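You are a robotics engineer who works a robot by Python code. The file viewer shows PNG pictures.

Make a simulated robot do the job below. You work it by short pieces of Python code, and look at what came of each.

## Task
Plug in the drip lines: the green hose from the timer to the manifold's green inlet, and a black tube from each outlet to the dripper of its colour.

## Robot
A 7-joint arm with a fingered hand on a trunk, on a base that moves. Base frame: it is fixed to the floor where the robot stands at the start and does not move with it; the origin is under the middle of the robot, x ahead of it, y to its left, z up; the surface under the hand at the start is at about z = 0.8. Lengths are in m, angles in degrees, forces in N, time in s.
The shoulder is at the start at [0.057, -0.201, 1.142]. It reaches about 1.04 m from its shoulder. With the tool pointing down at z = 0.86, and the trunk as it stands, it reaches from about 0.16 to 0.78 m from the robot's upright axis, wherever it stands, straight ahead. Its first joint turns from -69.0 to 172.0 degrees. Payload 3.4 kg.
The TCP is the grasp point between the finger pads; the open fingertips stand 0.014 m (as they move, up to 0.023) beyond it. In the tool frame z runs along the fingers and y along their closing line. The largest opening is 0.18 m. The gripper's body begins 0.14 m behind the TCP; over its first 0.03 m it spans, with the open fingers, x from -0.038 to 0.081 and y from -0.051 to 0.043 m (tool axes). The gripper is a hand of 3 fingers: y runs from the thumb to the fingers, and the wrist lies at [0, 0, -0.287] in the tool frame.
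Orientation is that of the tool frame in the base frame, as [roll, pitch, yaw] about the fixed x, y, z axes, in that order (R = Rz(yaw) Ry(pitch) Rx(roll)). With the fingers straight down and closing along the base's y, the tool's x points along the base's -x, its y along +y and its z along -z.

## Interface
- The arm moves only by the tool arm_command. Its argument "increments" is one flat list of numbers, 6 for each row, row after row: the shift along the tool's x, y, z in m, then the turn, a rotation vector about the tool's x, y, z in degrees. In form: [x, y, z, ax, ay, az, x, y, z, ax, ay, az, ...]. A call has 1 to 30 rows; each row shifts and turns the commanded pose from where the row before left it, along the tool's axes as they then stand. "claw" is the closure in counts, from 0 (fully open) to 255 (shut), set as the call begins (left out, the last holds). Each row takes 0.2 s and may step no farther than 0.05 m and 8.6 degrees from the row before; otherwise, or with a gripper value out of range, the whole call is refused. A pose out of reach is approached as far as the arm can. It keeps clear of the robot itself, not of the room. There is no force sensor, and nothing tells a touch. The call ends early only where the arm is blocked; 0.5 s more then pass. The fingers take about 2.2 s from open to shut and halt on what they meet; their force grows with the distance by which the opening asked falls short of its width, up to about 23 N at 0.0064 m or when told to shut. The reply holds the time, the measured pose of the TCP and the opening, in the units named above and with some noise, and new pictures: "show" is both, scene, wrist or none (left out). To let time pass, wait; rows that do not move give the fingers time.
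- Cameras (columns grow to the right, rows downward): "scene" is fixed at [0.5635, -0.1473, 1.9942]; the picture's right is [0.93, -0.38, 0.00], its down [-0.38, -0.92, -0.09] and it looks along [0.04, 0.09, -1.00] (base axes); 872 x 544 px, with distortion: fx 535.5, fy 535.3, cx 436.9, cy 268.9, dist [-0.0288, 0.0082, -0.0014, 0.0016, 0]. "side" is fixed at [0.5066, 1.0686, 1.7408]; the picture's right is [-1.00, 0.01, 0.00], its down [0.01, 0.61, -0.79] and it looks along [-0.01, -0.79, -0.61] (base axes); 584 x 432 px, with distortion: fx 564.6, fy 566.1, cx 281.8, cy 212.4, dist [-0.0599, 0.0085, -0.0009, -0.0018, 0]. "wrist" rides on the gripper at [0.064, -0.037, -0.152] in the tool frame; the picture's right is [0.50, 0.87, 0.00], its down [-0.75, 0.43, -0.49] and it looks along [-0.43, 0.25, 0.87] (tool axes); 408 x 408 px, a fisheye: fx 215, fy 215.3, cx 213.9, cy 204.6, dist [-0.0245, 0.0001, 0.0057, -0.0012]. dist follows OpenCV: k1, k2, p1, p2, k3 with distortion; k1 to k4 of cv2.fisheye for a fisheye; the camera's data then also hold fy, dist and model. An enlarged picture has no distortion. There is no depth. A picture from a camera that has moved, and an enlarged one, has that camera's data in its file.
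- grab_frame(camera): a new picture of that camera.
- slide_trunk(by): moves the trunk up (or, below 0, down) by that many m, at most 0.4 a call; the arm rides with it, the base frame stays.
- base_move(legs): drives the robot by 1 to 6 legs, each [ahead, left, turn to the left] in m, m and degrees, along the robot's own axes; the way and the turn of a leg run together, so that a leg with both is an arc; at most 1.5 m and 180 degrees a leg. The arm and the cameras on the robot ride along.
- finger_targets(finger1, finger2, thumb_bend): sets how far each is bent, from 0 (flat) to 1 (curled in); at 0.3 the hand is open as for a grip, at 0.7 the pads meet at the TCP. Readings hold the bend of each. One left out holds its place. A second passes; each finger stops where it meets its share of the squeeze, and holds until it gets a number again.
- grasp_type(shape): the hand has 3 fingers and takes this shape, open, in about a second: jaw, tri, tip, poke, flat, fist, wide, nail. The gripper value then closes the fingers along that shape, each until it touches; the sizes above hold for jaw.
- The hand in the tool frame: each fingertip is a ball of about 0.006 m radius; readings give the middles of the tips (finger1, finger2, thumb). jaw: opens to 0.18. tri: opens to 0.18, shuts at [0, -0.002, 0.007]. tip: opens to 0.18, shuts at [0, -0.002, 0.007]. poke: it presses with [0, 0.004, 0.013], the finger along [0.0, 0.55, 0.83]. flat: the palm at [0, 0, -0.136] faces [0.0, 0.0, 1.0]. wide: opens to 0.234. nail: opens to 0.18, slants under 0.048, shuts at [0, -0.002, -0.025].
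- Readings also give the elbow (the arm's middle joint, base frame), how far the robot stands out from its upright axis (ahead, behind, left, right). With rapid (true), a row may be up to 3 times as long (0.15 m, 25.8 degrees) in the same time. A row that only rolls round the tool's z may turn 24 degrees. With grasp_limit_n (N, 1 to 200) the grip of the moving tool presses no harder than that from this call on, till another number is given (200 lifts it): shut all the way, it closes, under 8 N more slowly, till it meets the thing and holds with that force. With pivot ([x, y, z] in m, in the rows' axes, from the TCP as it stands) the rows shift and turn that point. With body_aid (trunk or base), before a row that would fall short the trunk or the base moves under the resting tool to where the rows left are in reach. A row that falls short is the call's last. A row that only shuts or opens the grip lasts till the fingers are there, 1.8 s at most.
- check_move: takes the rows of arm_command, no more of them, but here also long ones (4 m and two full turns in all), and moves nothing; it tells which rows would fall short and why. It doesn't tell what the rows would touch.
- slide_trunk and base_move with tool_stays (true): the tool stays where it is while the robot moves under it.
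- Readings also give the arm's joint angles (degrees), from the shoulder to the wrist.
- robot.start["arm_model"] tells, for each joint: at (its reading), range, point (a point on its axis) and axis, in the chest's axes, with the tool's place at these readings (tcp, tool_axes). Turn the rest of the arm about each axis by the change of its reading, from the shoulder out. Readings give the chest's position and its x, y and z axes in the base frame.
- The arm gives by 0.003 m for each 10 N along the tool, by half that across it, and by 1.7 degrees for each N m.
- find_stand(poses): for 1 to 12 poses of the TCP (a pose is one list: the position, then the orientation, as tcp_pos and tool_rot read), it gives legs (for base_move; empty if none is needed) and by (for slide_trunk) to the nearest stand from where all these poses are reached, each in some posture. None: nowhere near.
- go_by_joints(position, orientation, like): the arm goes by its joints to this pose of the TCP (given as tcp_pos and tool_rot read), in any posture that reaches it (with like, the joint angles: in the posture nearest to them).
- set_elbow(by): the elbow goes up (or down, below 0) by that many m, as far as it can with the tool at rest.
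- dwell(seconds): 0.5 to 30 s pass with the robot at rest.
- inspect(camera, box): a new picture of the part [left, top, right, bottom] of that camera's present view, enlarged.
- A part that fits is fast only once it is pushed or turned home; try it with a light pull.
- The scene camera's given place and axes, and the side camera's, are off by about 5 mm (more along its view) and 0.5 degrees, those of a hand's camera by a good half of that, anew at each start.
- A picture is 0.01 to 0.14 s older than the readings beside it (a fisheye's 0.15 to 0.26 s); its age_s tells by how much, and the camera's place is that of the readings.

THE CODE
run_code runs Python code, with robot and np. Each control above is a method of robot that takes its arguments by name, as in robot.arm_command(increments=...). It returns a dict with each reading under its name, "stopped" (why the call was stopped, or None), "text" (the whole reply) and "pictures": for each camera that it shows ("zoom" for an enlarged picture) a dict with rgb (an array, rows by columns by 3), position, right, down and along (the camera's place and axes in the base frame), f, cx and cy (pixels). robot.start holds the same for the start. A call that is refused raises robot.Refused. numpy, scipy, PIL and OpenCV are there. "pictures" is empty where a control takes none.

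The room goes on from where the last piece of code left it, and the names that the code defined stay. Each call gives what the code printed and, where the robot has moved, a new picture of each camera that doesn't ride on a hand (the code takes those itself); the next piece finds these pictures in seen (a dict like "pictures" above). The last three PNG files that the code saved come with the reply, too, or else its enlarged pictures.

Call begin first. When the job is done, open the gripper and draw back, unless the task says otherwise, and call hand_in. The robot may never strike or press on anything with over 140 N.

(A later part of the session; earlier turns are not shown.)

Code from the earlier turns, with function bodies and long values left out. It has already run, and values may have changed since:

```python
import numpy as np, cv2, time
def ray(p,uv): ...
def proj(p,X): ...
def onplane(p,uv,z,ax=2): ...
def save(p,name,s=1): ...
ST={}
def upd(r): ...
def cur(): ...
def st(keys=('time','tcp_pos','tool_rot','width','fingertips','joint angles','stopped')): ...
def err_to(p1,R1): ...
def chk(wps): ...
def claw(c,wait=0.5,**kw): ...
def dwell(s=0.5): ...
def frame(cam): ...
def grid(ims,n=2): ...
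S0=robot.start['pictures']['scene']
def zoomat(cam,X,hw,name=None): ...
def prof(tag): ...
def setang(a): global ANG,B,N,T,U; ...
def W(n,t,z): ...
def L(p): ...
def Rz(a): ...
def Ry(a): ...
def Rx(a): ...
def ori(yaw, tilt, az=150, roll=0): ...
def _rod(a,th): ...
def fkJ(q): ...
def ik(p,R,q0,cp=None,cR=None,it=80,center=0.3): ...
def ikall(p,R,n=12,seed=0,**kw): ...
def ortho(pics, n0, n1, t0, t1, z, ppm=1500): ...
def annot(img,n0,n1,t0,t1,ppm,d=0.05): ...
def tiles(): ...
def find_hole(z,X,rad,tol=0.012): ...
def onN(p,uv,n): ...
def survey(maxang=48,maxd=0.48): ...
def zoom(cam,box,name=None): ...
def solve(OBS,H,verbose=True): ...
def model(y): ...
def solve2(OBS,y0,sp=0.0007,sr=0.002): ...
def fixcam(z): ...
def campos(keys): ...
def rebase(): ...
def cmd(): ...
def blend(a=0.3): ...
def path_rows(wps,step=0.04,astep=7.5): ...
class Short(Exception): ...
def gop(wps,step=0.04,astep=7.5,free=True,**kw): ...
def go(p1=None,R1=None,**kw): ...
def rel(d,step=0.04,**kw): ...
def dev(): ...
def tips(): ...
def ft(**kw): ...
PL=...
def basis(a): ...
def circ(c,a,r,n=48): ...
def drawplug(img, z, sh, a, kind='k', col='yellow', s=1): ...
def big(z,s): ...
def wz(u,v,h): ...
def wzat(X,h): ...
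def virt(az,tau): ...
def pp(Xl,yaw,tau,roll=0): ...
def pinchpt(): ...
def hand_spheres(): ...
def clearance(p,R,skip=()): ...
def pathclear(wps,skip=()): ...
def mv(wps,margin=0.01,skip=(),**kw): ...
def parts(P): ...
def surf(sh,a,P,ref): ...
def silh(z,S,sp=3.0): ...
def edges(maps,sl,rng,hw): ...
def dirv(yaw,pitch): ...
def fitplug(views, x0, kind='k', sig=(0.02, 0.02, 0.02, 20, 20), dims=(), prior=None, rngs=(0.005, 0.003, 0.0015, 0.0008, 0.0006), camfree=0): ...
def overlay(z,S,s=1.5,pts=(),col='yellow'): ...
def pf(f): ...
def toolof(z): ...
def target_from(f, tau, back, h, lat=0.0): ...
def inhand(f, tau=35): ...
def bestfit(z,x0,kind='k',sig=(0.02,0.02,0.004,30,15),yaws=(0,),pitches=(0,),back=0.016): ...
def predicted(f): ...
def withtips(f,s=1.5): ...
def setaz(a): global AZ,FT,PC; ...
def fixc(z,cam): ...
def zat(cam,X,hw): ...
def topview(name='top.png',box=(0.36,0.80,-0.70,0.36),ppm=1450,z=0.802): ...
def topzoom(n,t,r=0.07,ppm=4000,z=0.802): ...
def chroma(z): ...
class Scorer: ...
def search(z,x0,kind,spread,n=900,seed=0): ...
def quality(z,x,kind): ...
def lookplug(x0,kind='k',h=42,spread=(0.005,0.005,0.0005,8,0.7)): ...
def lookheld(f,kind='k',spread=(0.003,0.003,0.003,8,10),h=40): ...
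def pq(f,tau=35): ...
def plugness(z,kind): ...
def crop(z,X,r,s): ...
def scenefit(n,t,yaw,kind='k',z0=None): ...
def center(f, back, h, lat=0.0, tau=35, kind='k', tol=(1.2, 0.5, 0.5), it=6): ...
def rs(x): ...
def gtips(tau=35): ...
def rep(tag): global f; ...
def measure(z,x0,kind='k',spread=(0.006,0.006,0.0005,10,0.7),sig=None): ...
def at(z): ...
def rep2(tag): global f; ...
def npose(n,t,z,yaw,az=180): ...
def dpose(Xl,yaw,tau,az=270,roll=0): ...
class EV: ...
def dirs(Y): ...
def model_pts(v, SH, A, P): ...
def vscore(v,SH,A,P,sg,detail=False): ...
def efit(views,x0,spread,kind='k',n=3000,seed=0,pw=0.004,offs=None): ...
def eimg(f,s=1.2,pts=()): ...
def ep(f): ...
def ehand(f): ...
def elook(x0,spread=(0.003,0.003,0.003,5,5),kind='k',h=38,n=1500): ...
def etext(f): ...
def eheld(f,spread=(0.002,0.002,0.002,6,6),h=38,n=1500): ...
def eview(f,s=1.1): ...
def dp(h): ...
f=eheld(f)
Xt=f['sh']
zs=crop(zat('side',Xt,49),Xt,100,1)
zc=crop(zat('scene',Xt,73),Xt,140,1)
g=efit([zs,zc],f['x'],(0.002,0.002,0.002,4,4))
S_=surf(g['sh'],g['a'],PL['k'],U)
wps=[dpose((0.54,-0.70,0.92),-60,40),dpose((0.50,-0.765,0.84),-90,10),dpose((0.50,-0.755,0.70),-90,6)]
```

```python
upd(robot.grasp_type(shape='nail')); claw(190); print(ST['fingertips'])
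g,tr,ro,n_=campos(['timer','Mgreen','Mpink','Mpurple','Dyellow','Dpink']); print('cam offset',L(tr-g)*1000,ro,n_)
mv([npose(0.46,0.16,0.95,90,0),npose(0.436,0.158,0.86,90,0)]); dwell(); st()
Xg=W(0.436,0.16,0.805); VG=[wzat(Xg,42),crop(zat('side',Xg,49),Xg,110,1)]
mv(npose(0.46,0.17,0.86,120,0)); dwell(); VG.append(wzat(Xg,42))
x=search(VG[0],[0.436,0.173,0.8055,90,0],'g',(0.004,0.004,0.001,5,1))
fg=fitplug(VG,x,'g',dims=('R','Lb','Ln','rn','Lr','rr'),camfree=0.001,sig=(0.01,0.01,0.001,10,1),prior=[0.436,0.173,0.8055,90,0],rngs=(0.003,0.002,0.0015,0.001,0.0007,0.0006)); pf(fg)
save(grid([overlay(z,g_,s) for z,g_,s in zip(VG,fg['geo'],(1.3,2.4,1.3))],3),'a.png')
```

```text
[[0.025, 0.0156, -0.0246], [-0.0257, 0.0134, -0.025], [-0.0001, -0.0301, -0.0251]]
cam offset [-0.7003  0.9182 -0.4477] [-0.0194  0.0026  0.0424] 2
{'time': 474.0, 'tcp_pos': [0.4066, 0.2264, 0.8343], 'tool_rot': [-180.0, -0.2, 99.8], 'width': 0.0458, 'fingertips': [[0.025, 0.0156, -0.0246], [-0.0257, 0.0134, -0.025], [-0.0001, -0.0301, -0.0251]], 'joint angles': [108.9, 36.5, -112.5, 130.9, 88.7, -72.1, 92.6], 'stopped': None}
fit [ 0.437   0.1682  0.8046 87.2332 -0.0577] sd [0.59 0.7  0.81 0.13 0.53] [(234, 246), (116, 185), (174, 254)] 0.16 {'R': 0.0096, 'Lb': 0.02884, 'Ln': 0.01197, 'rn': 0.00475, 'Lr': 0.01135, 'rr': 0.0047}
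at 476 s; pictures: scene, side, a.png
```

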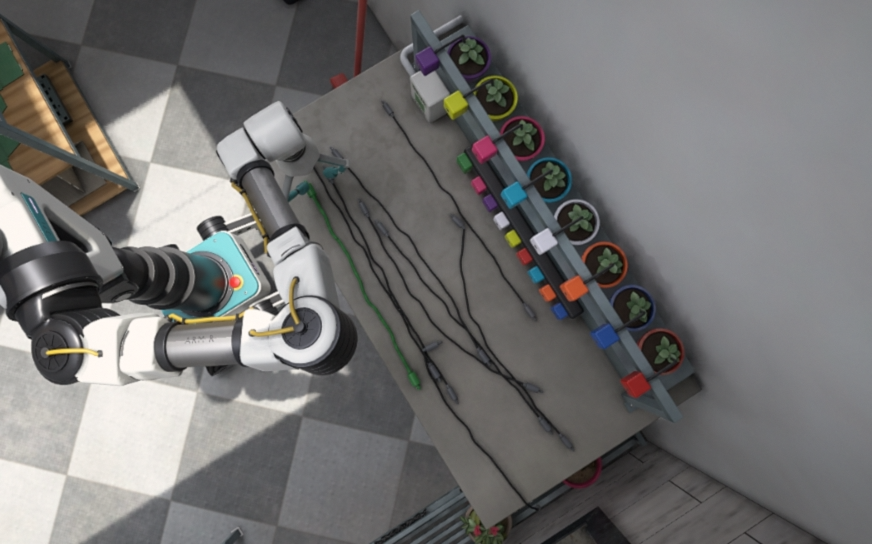

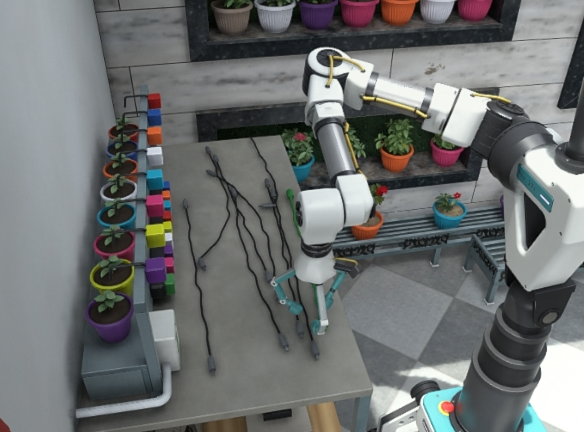

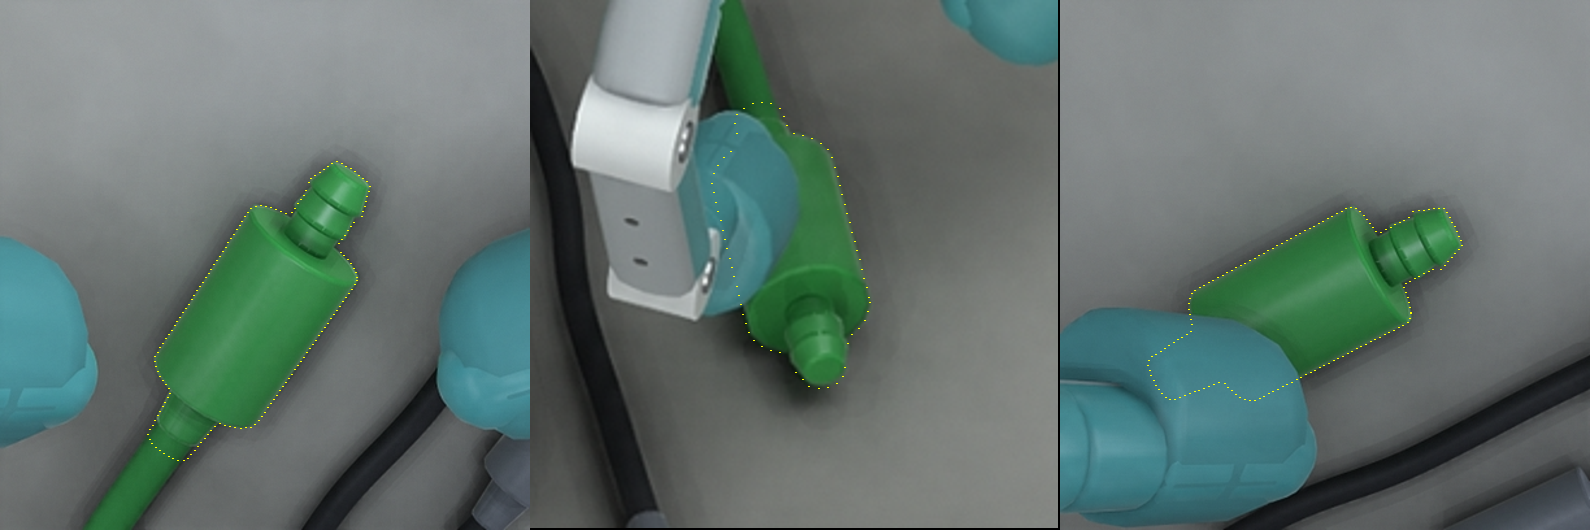

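```python
PL['g']=dict(R=0.0095,Lb=0.0289,Ln=0.0118,rn=0.0046,Lr=0.0074,rr=0.0048)
lib14=r'''
def servo_to(f,sh_t,Rg,**kw):
    # move so that the plug's shoulder comes to sh_t (tool axes) with the tool at Rg
    p,R=toolof(f['views'][0]); pg=f['sh']-Rg@np.array(sh_t); pc,Rc=cmd(); return mv((pc+pg-p,Rg),**kw)
def okfit(f,th=0.5):
    if f['q'][0][0]<th: save(eview(f,1.5),'bad.png'); etext(f); raise Short('bad fit')
def apick(x0,kind='k',az=180,dz=0.0,lim=5,firm=14,hover=0.035):
    P=PL[kind]; zt=(-0.0218 if kind=='k' else -0.0233)+dz; sx=1 if az==0 else -1; x0=np.array(x0,float)
    tgt=np.array([sx*(P['Lb']/2+0.001),-0.003,zt]); Rg=ori(x0[3],0,az)
    mv((W(*x0[:3])-Rg@(tgt+[0,0,hover]),Rg),margin=0.002); dwell()
    f=elook(x0,(0.004,0.004,0.002,6,4),kind,h=42,n=2500); etext(f); okfit(f,0.45)
    Rg=ori(f['x'][3],0,az); servo_to(f,tgt+[0,0,0.004],Rg,margin=-0.03,step=0.012,free=False); dwell()
    f=elook(f['x'],(0.002,0.002,0.001,3,2),kind,h=48); etext(f); okfit(f,0.42)
    f['sh']=f['sh']+ray(f['views'][0],proj(f['views'][0],f['sh']))*0
    servo_to(f,tgt,ori(f['x'][3],0,az),margin=-0.03,free=False); ims=[eview(f)]; print('  down',dev())
    claw(255,grasp_limit_n=lim); f['sh_t']=tgt.copy(); print('  shut',ST['fingertips'],dev())
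    rel([0,0,0.012],step=0.006,free=False); claw(255,grasp_limit_n=firm); f=eheld(f,(0.003,0.003,0.002,8,5),h=48); etext(f); print('  held',ST['fingertips']); ims.append(eview(f))
    return f,ims
'''
open('lib14.py','w').write(lib14); exec(lib14)
f,ims=apick([0.437,0.168,0.805,87.3,0],'g',az=0); save(grid(ims),'a.png')
```

```text
tool: sh [17.3 -3.   7.7] a [1.    0.002 0.019] | x [ 0.4373  0.169   0.8067 87.3609 -0.851 ] [(0.76, 1.0, 1.0)] [ 1.3 -0.8 -2.4]
 tool: sh [ 16.   -3.3 -21.3] a [1.    0.001 0.012] | x [ 0.4376  0.1687  0.8055 87.4172 -0.4073] [(0.75, 1.0, 1.0)] [ 1.2 -2.2 -3.4]
  down [-0.2 -2.6 -1.5]
  shut [[0.0129, 0.0088, -0.0262], [-0.014, 0.0091, -0.0255], [-0.0002, -0.0166, -0.0243]] [-0.4 -2.6 -1.7]
 tool: sh [ 17.4  -5.4 -21.7] a [ 0.981 -0.195 -0.025] | x [ 0.4353  0.1709  0.8176 98.6522  1.7656] [(0.61, 1.0, 0.79)] [ 1.1 -1.5 -1.4]
  held [[0.0098, 0.0085, -0.0266], [-0.0104, 0.0089, -0.0259], [0.0005, -0.0155, -0.0253]]
at 484 s; pictures: scene, side, a.png
```

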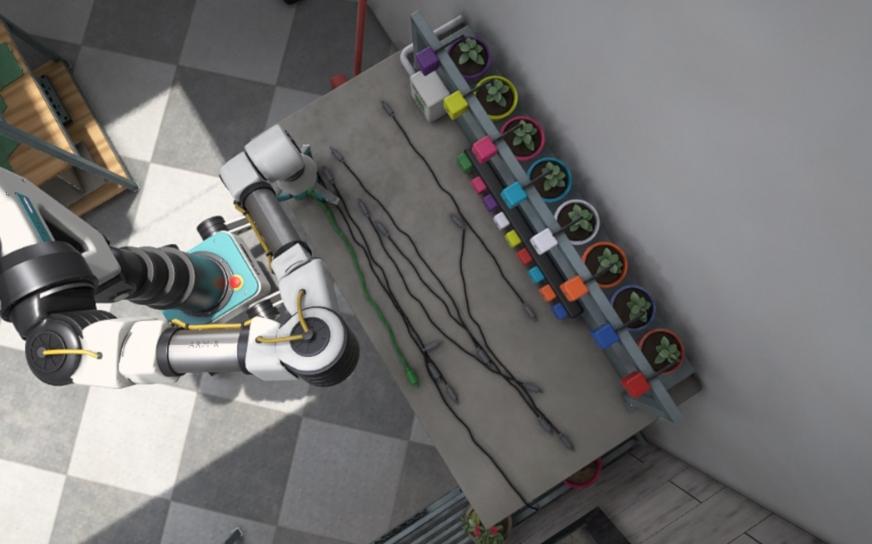

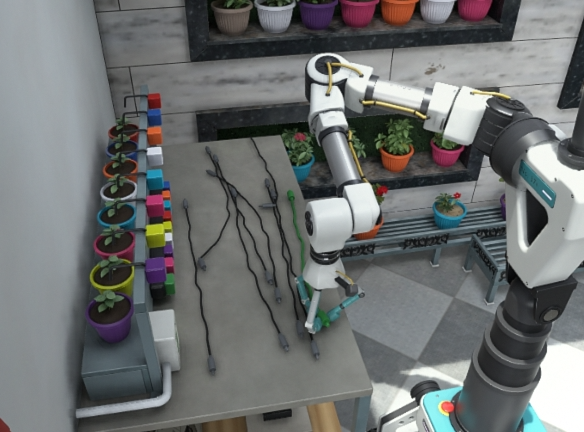

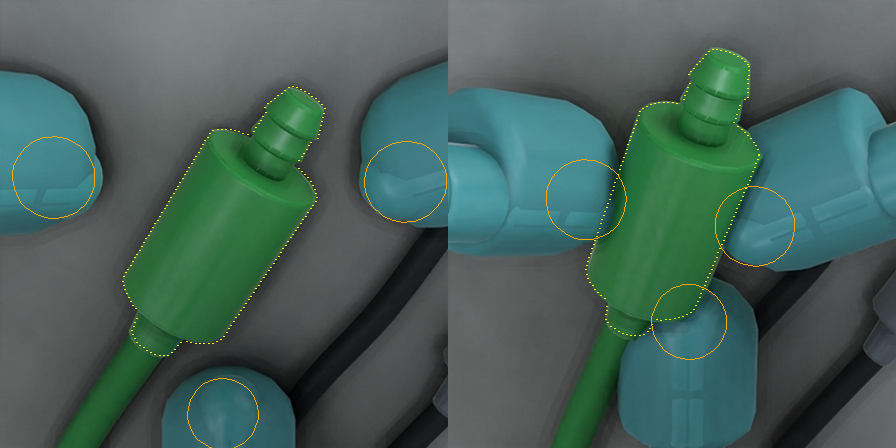

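```python
mv([npose(0.437,0.17,0.835,87,0),npose(0.44,0.42,0.83,85,0)],step=0.02,margin=0.002); dwell(); f=eheld(f,h=48); etext(f)
mv(npose(0.44,0.42,0.798,85,0),step=0.008,margin=0.0); dwell()
claw(170); rel([0,0,0.06],step=0.02); dwell(2); st()
Xg=W(0.44,0.39,0.76); save(grid([big(wzat(Xg,60),1.3),zoomat('side',Xg,60)]),'a.png')
```

```text
tool: sh [ 18.4  -6.4 -22.4] a [ 0.97  -0.241 -0.035] | x [ 0.4397  0.4389  0.8287 98.9136  2.2706] [(0.62, 1.0, 0.82)] [ 0.8 -0.6  0.6]
{'time': 495.5, 'tcp_pos': [0.367, 0.4878, 0.8335], 'tool_rot': [180.0, -0.1, 94.8], 'width': 0.0601, 'fingertips': [[0.0324, 0.0173, -0.0097], [-0.0313, 0.0178, -0.0087], [-0.0004, -0.0369, -0.0092]], 'joint angles': [102.1, -1.5, -103.8, 101.1, 94.0, -75.0, 106.5], 'stopped': None}
at 495 s; pictures: scene, side, a.png
```

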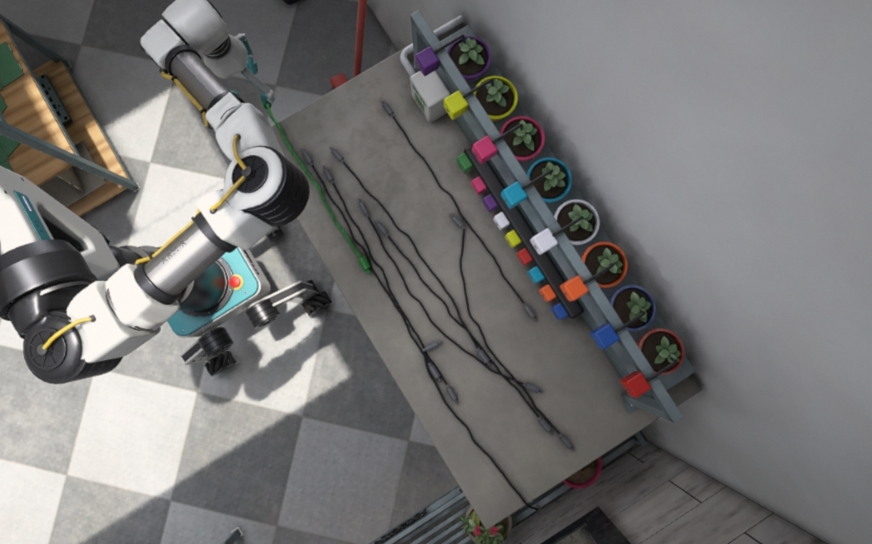

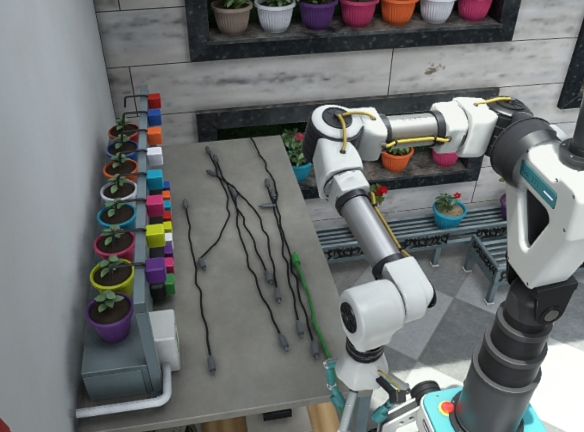

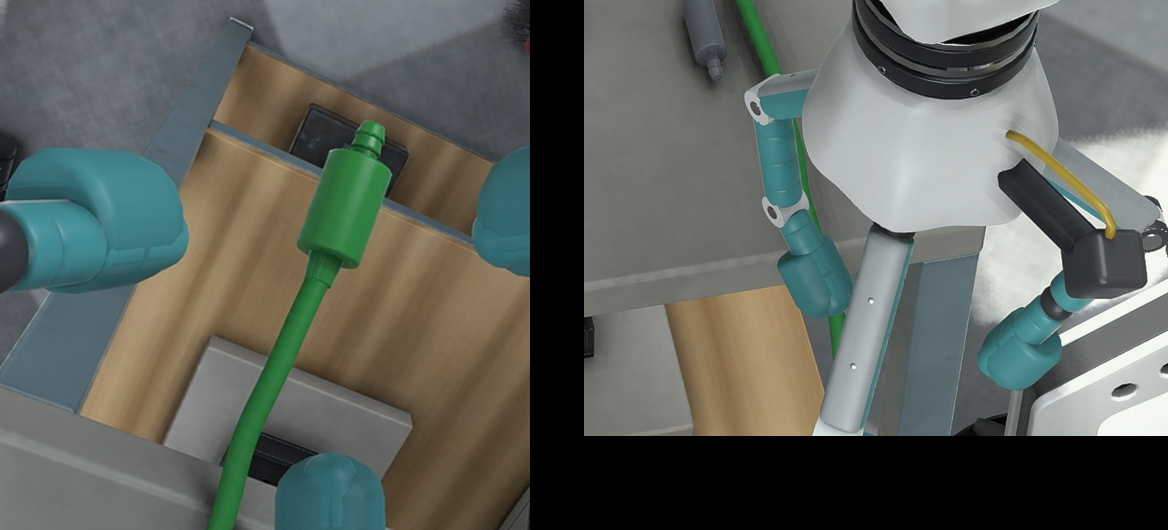

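```python
z=wzat(Xg+W(0,0.03,0),42); f=ehand(efit([z],[0.44,0.425,0.745,95,-40],(0.008,0.012,0.015,10,15),'g',n=6000)); etext(f); save(eview(f,1.5),'a.png')
```

```text
tool: sh [ 8.1  6.7 89.8] a [ 0.852 -0.098  0.514] | x [  0.4508   0.4252   0.7402  91.5117 -30.7786] [(0.78, 1.0, 1.0)] [ 1.4 -1.  -0.9]
at 495 s; pictures: a.png
```

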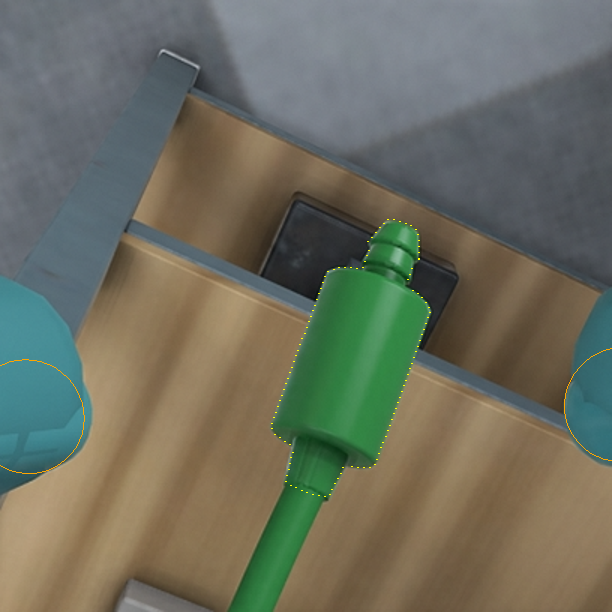

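```python
lib15=r'''
def dgrasp(f,Rg,back=0.019,lim=4,off=0.0,hover=0.035,tol=0.0012,margin=0.002,first=True):
    kind=f['kind']
    def tgt(f):
        a=Rg.T@f['a']; o=np.r_[a[:2],0]; o=-o/(np.linalg.norm(o)+1e-9)*off
        return np.array([0,0,0.007])+a*back+o
    if first:
        mv((f['sh']-Rg@tgt(f)+U*hover,Rg),margin=margin,step=0.025); dwell(); f=elook(f['x'],(0.003,0.003,0.004,5,5),kind,h=42); etext(f); okfit(f)
    for i in range(3):
        servo_to(f,tgt(f),Rg,margin=margin,step=0.012); dwell(); f=elook(f['x'],(0.002,0.002,0.003,4,4),kind,h=42); etext(f); okfit(f)
        e=f['sh_t']-tgt(f)
        if np.linalg.norm(e[:2])<tol*1.5 and abs(e[2])<0.0022: break
    ims=[eview(f)]; claw(255,grasp_limit_n=lim); f['sh_t']=f['sh_t']-np.r_[e[:2],0]; f=eheld(f,(0.002,0.002,0.002,7,7),h=42); etext(f); print('  held',ST['fingertips']); ims.append(eview(f))
    return f,ims
def pivot(c,R1):
    p,R=cmd(); return c+R1@R.T@(p-c),R1
'''
open('lib15.py','w').write(lib15); exec(lib15)
upd(robot.grasp_type(shape='jaw')) if clearance(*cur())[0]>0.03 else print('no room'); 
claw(188); print(ST['fingertips'],clearance(*cur()))
f,ims=dgrasp(f,ori(91,20,30),back=0.015,lim=3,off=0.002)
J=f['sh']-f['a']*0.0363; print(L(J))
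p1,R1=pivot(J,ori(91,-18,30)); mv((p1+W(0,0.004,-0.012),R1),astep=4,margin=0.002); dwell(); f=eheld(f,h=42); etext(f); ims.append(eview(f))
claw(185,wait=1.5); f=elook(f['x'],(0.004,0.004,0.004,8,8),'g',h=45,n=3000); etext(f); ims.append(eview(f)); save(grid(ims),'a.png')
```

```text
[[0.0264, 0.0156, 0.0072], [-0.0258, 0.0154, 0.0081], [0.0, -0.0298, 0.0069]] (0.0457, 'table', (-0.035, 0.021, 0.006))
 tool: sh [-0.6  0.8 49.6] a [0.55 0.3  0.78] | x [  0.4502   0.426    0.7416  92.0023 -31.3127] [(0.78, 0.92, 1.0)] [ 0.5 -2.3 -1.2]
 tool: sh [ 7.4  2.3 18. ] a [0.547 0.296 0.783] | x [  0.4502   0.4268   0.7422  92.1342 -31.7299] [(0.8, 0.99, 1.0)] [ 0.7 -1.4 -1.1]
 tool: sh [ 2.8  2.4 21.4] a [0.449 0.261 0.855] | x [  0.4526   0.4244   0.7377  90.9141 -38.8962] [(0.58, 0.96, 0.64)] [ 0.7 -1.3 -1.1]
  held [[0.0123, 0.0076, 0.0071], [-0.0121, 0.007, 0.008], [-0.0003, -0.0162, 0.0069]]
[0.4531 0.3962 0.7605]
 tool: sh [ 2.4  2.8 23.8] a [0.532 0.302 0.791] | x [  0.4538   0.4096   0.7092  91.4701 -70.0304] [(0.58, 0.96, 0.68)] [-0.9 -0.4 -1.1]
 tool: sh [ 7.8 17.3 10.9] a [0.58  0.536 0.613] | x [  0.4633   0.4251   0.718   73.2217 -54.9609] [(0.62, 0.99, 0.95)] [-0.8 -0.5 -0.9]
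at 514 s; pictures: scene, side, a.png
```

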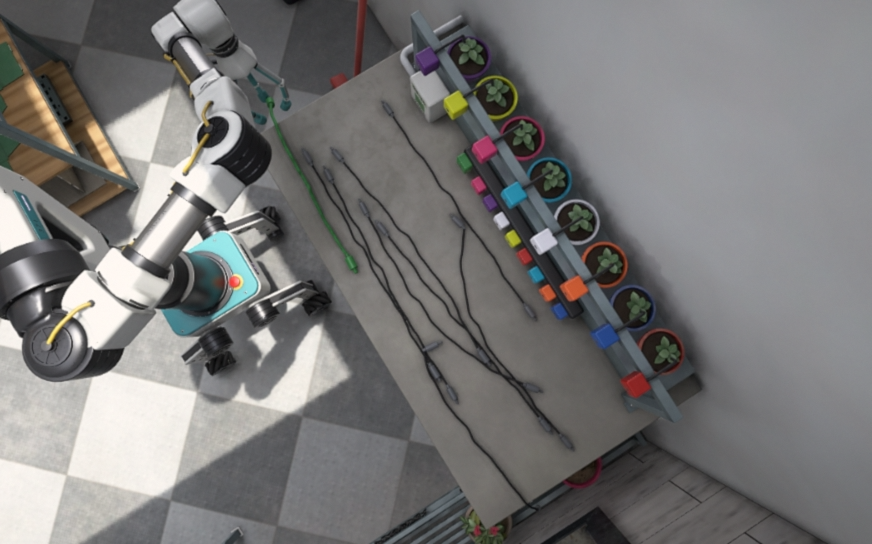

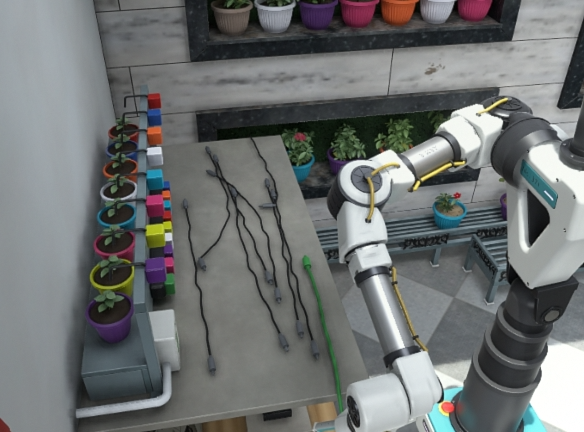

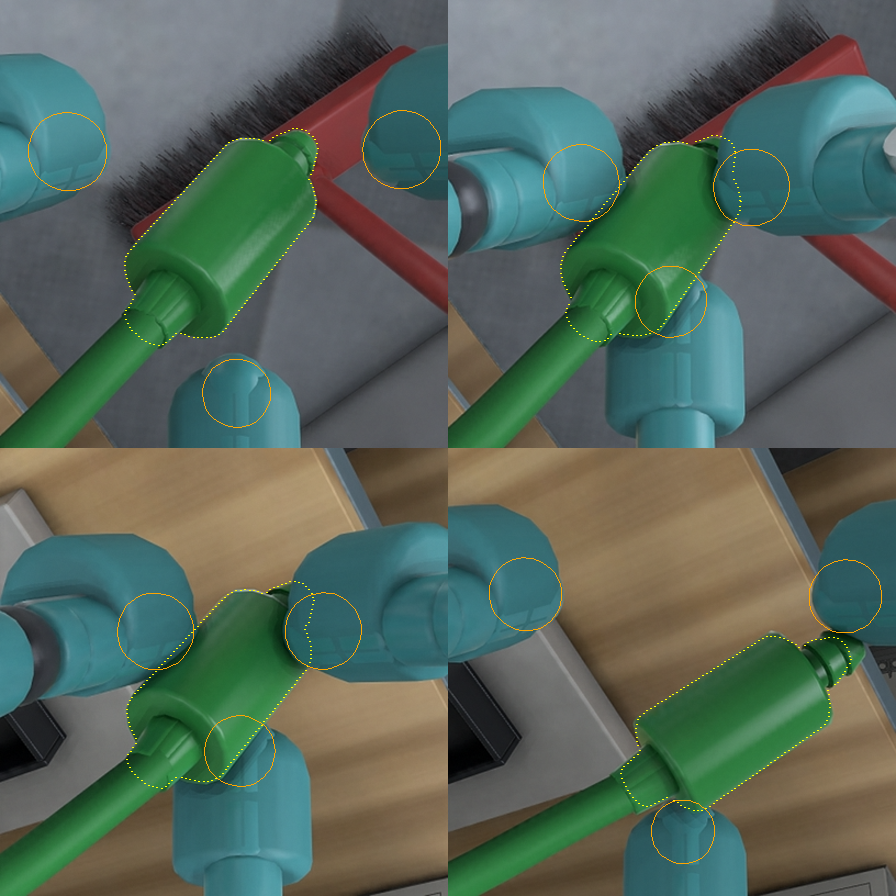

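```python
mv((cmd()[0]+W(0.008,0.012,0.05),ori(88,10,30)),step=0.012,margin=0.003); dwell(1.5)
f=elook(f['x'],(0.006,0.006,0.008,12,10),'g',h=45,n=5000); etext(f); save(eview(f,1.5),'a.png'); topview('b.png',box=(0.34,0.6,-0.2,0.5),ppm=1800);
```

```text
tool: sh [-5.3 -2.9 64.3] a [0.534 0.337 0.776] | x [  0.4603   0.4287   0.7181  85.8505 -40.8386] [(0.78, 0.97, 1.0)] [-0.4 -0.8  0.1]
at 517 s; pictures: scene, side, a.png, b.png
```

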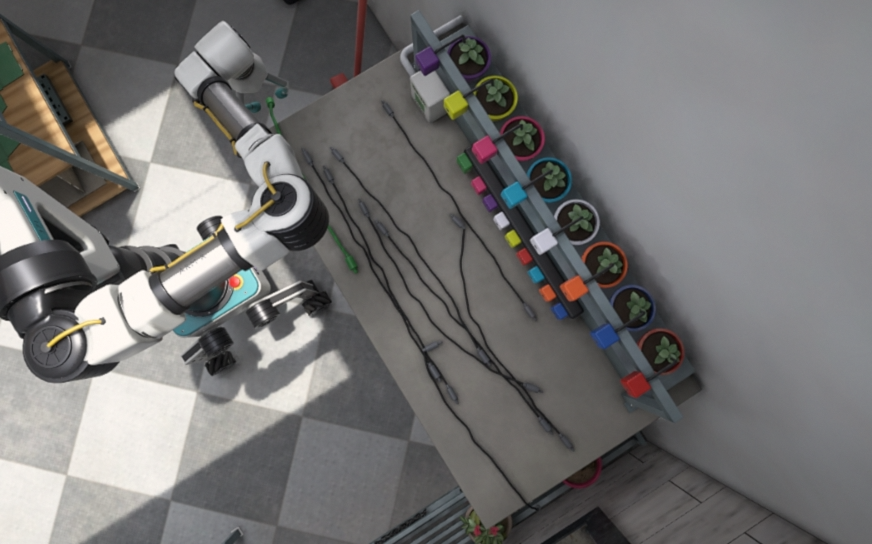

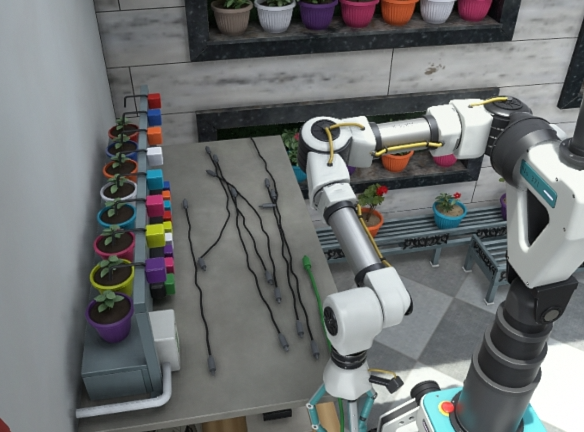

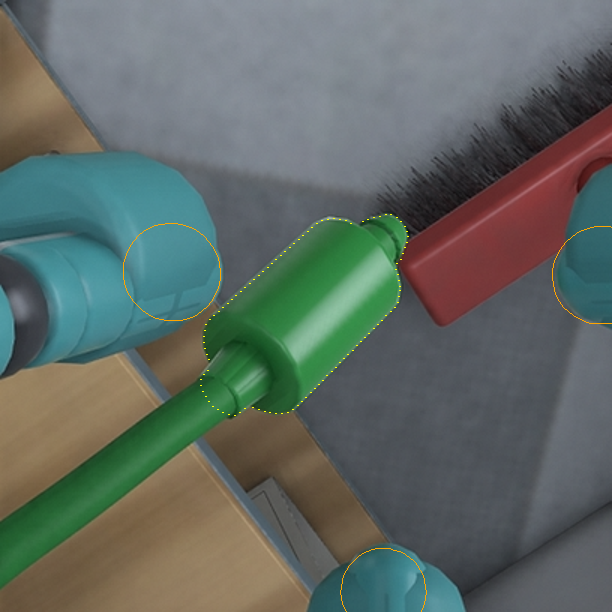

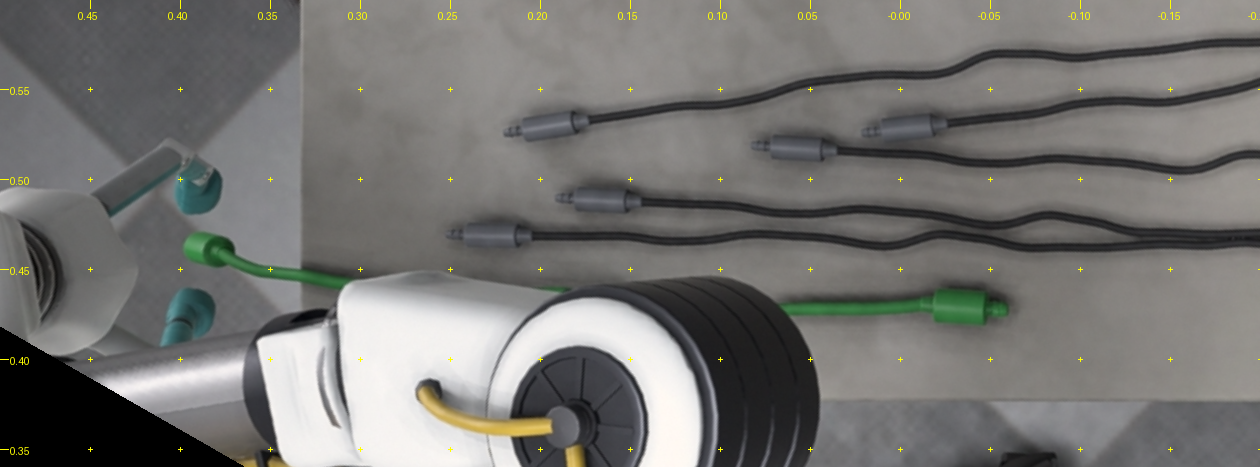

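```python
f,ims=dgrasp(f,ori(88,20,30),back=0.016,lim=3,off=0.001)
p1,R1=pivot(f['sh'],ori(88,5,30)); mv((p1+W(0,0.008,-0.042),R1),astep=4,step=0.01,margin=0.002); dwell(); f=eheld(f,h=42); etext(f); ims.append(eview(f))
claw(175,wait=1.5); f=elook(f['x'],(0.006,0.006,0.005,10,10),'g',h=48,n=5000); etext(f); ims.append(eview(f)); save(grid(ims),'a.png')
```

```text
tool: sh [-0.4 -1.9 48.6] a [0.392 0.272 0.879] | x [  0.4601   0.4303   0.7215  85.0293 -41.5638] [(0.8, 0.94, 1.0)] [ 3.1 -1.4 -2.7]
 tool: sh [ 4.9  3.9 21. ] a [0.39  0.268 0.881] | x [  0.4595   0.4308   0.7221  85.0702 -41.8273] [(0.81, 0.99, 1.0)] [ 2.  -0.2 -0.9]
 tool: sh [ 3.3  7.  20.7] a [0.3   0.242 0.923] | x [  0.463    0.4306   0.7223  82.9289 -47.4669] [(0.59, 0.92, 0.62)] [ 2.  -0.2 -0.9]
  held [[0.0149, 0.0096, 0.007], [-0.0137, 0.0074, 0.0066], [0.0008, -0.0118, 0.0075]]
 tool: sh [ 2.9  7.3 21.4] a [0.296 0.23  0.927] | x [  0.4622   0.4388   0.6783  81.5323 -62.7913] [(0.58, 0.92, 0.62)] [-0.  -0.6 -1. ]
 tool: sh [ 4.1 -4.9 30.4] a [0.347 0.254 0.903] | x [  0.451    0.435    0.669   82.7026 -59.329 ] [(0.76, 0.98, 1.0)] [ 0.1 -0.6 -0.9]
at 528 s; pictures: scene, side, a.png
```

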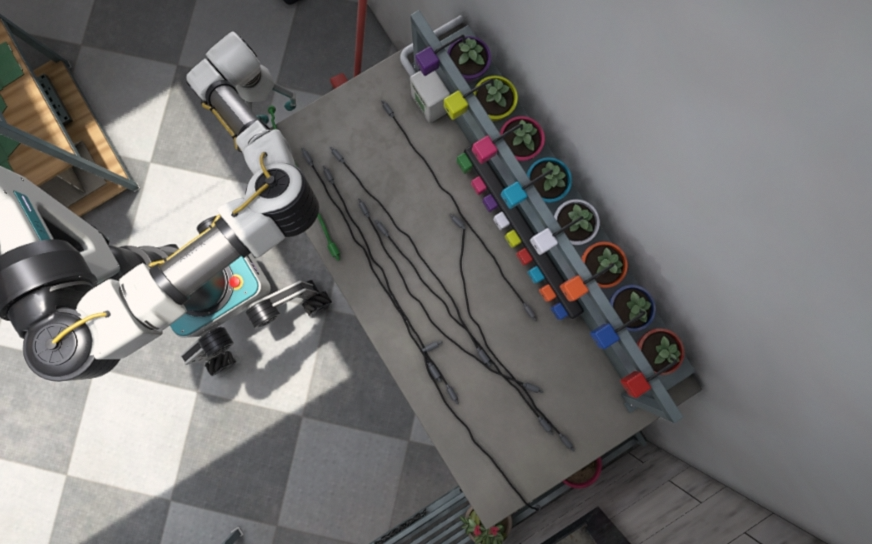

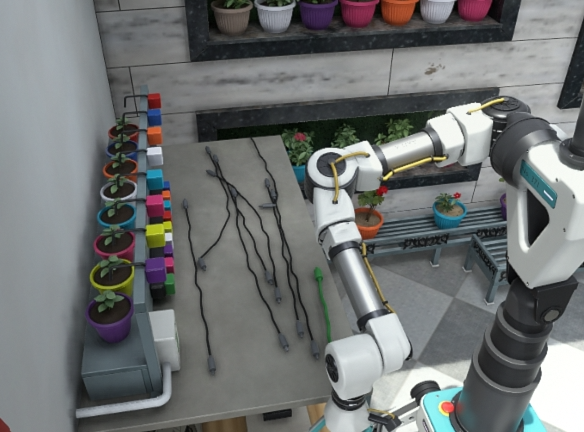

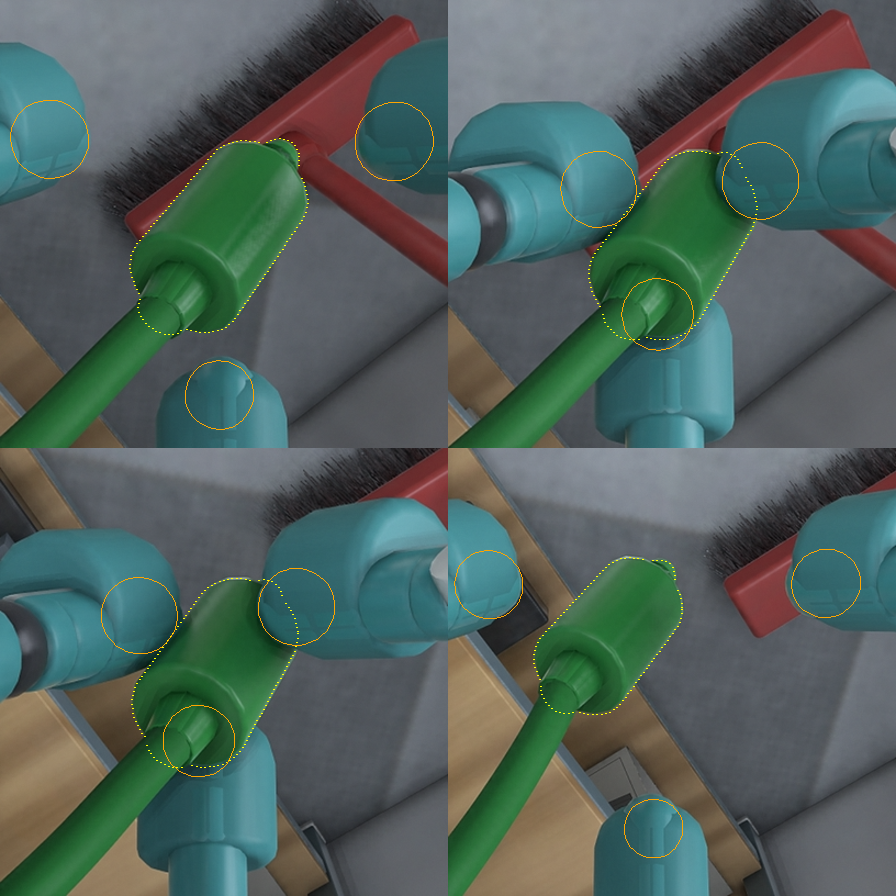

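```python
claw(192); f,ims=dgrasp(f,ori(86,17,30),back=0.0185,lim=4,first=False)
for F in (10,200):
    claw(255,grasp_limit_n=F,wait=0.7); f=eheld(f,h=42); etext(f); print(F,ST['fingertips']); ims.append(eview(f))
save(grid(ims),'a.png'); st()
```

```text
tool: sh [ 3.7  2.8 24.5] a [0.203 0.14  0.969] | x [  0.4496   0.4341   0.6701  84.1698 -58.5842] [(0.79, 0.97, 1.0)] [-1.  -1.1 -1.6]
 tool: sh [ 4.6  2.6 25.9] a [0.198 0.081 0.977] | x [  0.4491   0.4353   0.6691  89.6737 -60.5367] [(0.61, 0.93, 0.67)] [ 0.1 -0.4 -1.4]
  held [[0.0139, 0.0078, 0.007], [-0.0099, 0.0055, 0.0071], [-0.0003, -0.0135, 0.0073]]
 tool: sh [ 4.3  2.6 26.8] a [0.174 0.067 0.983] | x [  0.4494   0.4352   0.6681  89.8973 -62.1885] [(0.56, 0.91, 0.61)] [ 0.1 -0.6 -1.4]
10 [[0.0139, 0.0078, 0.007], [-0.0095, 0.0064, 0.0065], [-0.0006, -0.0126, 0.0067]]
 tool: sh [ 4.   3.2 28.1] a [0.169 0.026 0.985] | x [  0.4499   0.4356   0.6668  94.374  -63.3972] [(0.57, 0.9, 0.63)] [ 0.  -0.5 -1.4]
200 [[0.0128, 0.0088, 0.0059], [-0.0077, 0.0067, 0.0061], [-0.0001, -0.0113, 0.0061]]
{'time': 535.7, 'tcp_pos': [0.3719, 0.4929, 0.6932], 'tool_rot': [171.2, -14.8, 126.9], 'width': 0.0173, 'fingertips': [[0.0128, 0.0088, 0.0059], [-0.0077, 0.0067, 0.0061], [-0.0001, -0.0113, 0.0061]], 'joint angles': [86.2, 8.0, -113.0, 103.9, 69.0, -52.7, 77.6], 'stopped': None}
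at 536 s; pictures: scene, side, a.png
```

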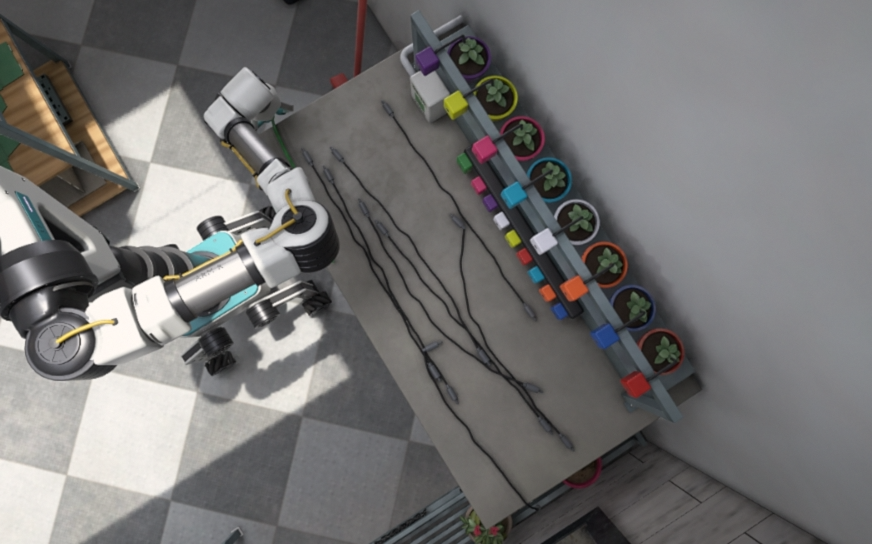

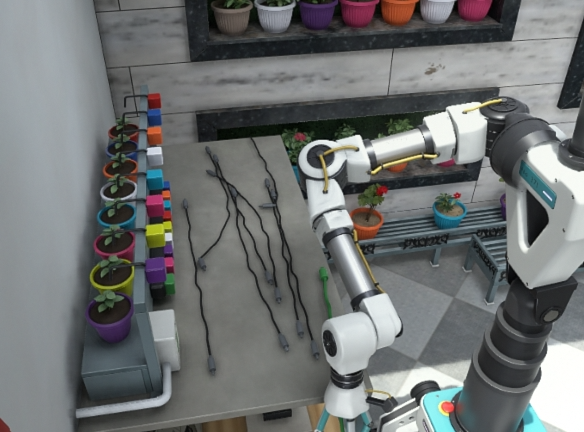

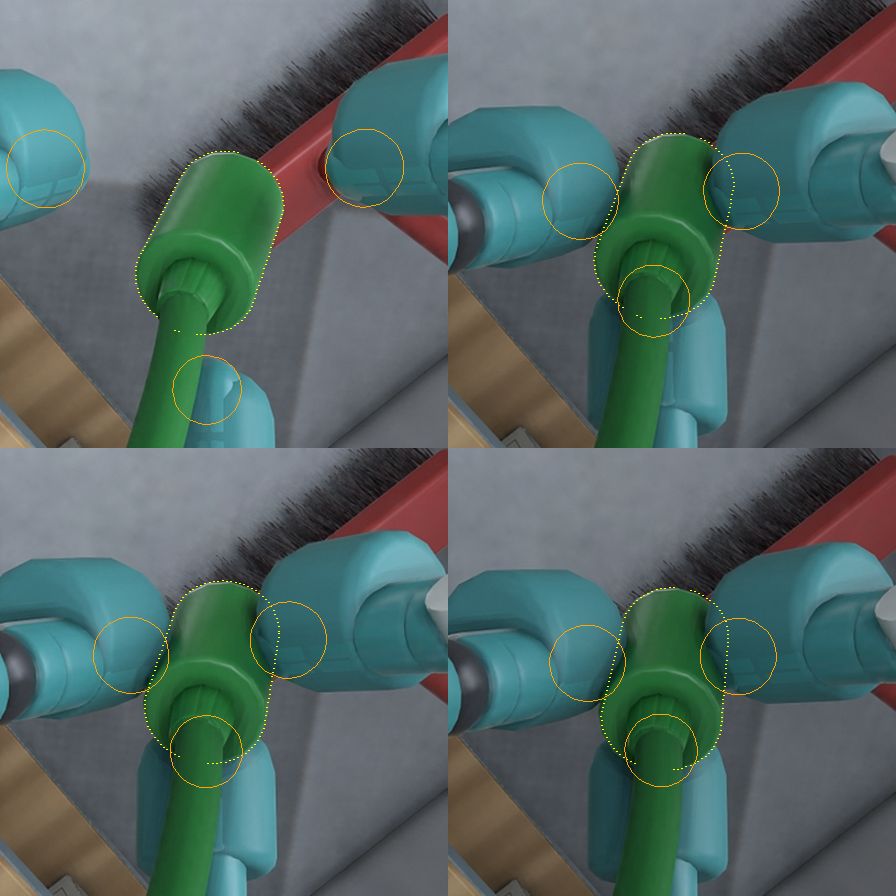

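```python
mv(dpose((0.45,0.44,0.86),86,20,30),step=0.02,margin=0.003)
upd(robot.slide_trunk(by=0.10,tool_stays=True)); rebase(); st()
wps=[dpose((0.52,0.42,0.95),60,40,30),dpose((0.62,0.30,0.96),25,65,30),dpose((0.67,0.19,0.92),0,78,30)]
print(chk(wps),pathclear(wps))
```

```text
{'time': 540.5, 'tcp_pos': [0.3705, 0.5077, 0.8643], 'tool_rot': [169.8, -17.3, 127.7], 'width': 0.0, 'fingertips': [[0.0038, 0.0021, 0.0074], [-0.0032, 0.0028, 0.0072], [0.0, -0.003, 0.0057]], 'joint angles': [88.1, 8.6, -108.5, 104.7, 76.8, -53.1, 74.0], 'stopped': None}
every row is in reach
fingertips at the last pose, as now bent (base frame): [[0.626, 0.301, 0.926], [0.626, 0.297, 0.921], [0.624, 0.303, 0.921]] (0.0677, 'timer', (-0.013, 0.008, 0.005))
at 540 s; pictures: scene, side
```

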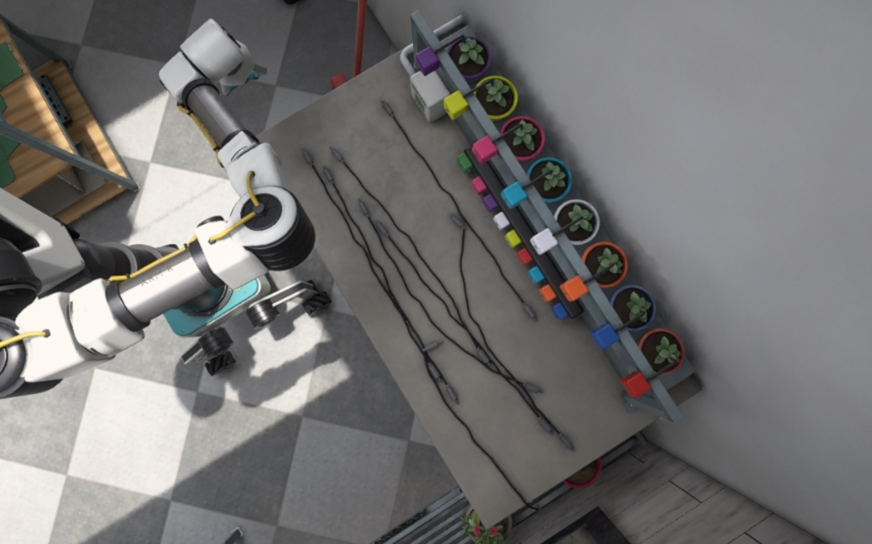

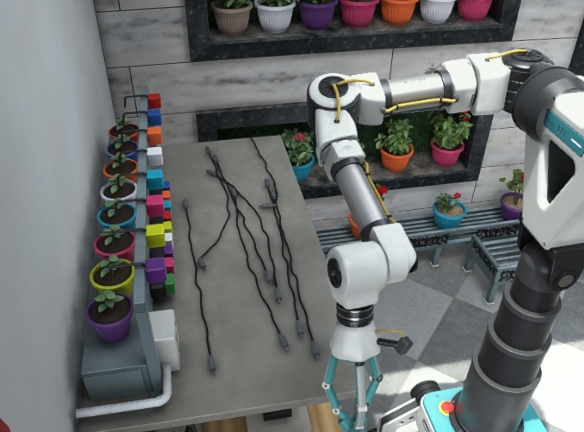

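```python
claw(100,grasp_limit_n=200); w=fixcam(frame('wrist')); save(w,'a.png',2.4); zoom('scene',[150,40,410,200],'b.png'); zoom('side',[200,290,400,432],'c.png');
```

```text
at 542 s; pictures: scene, side, a.png, b.png, c.png
```

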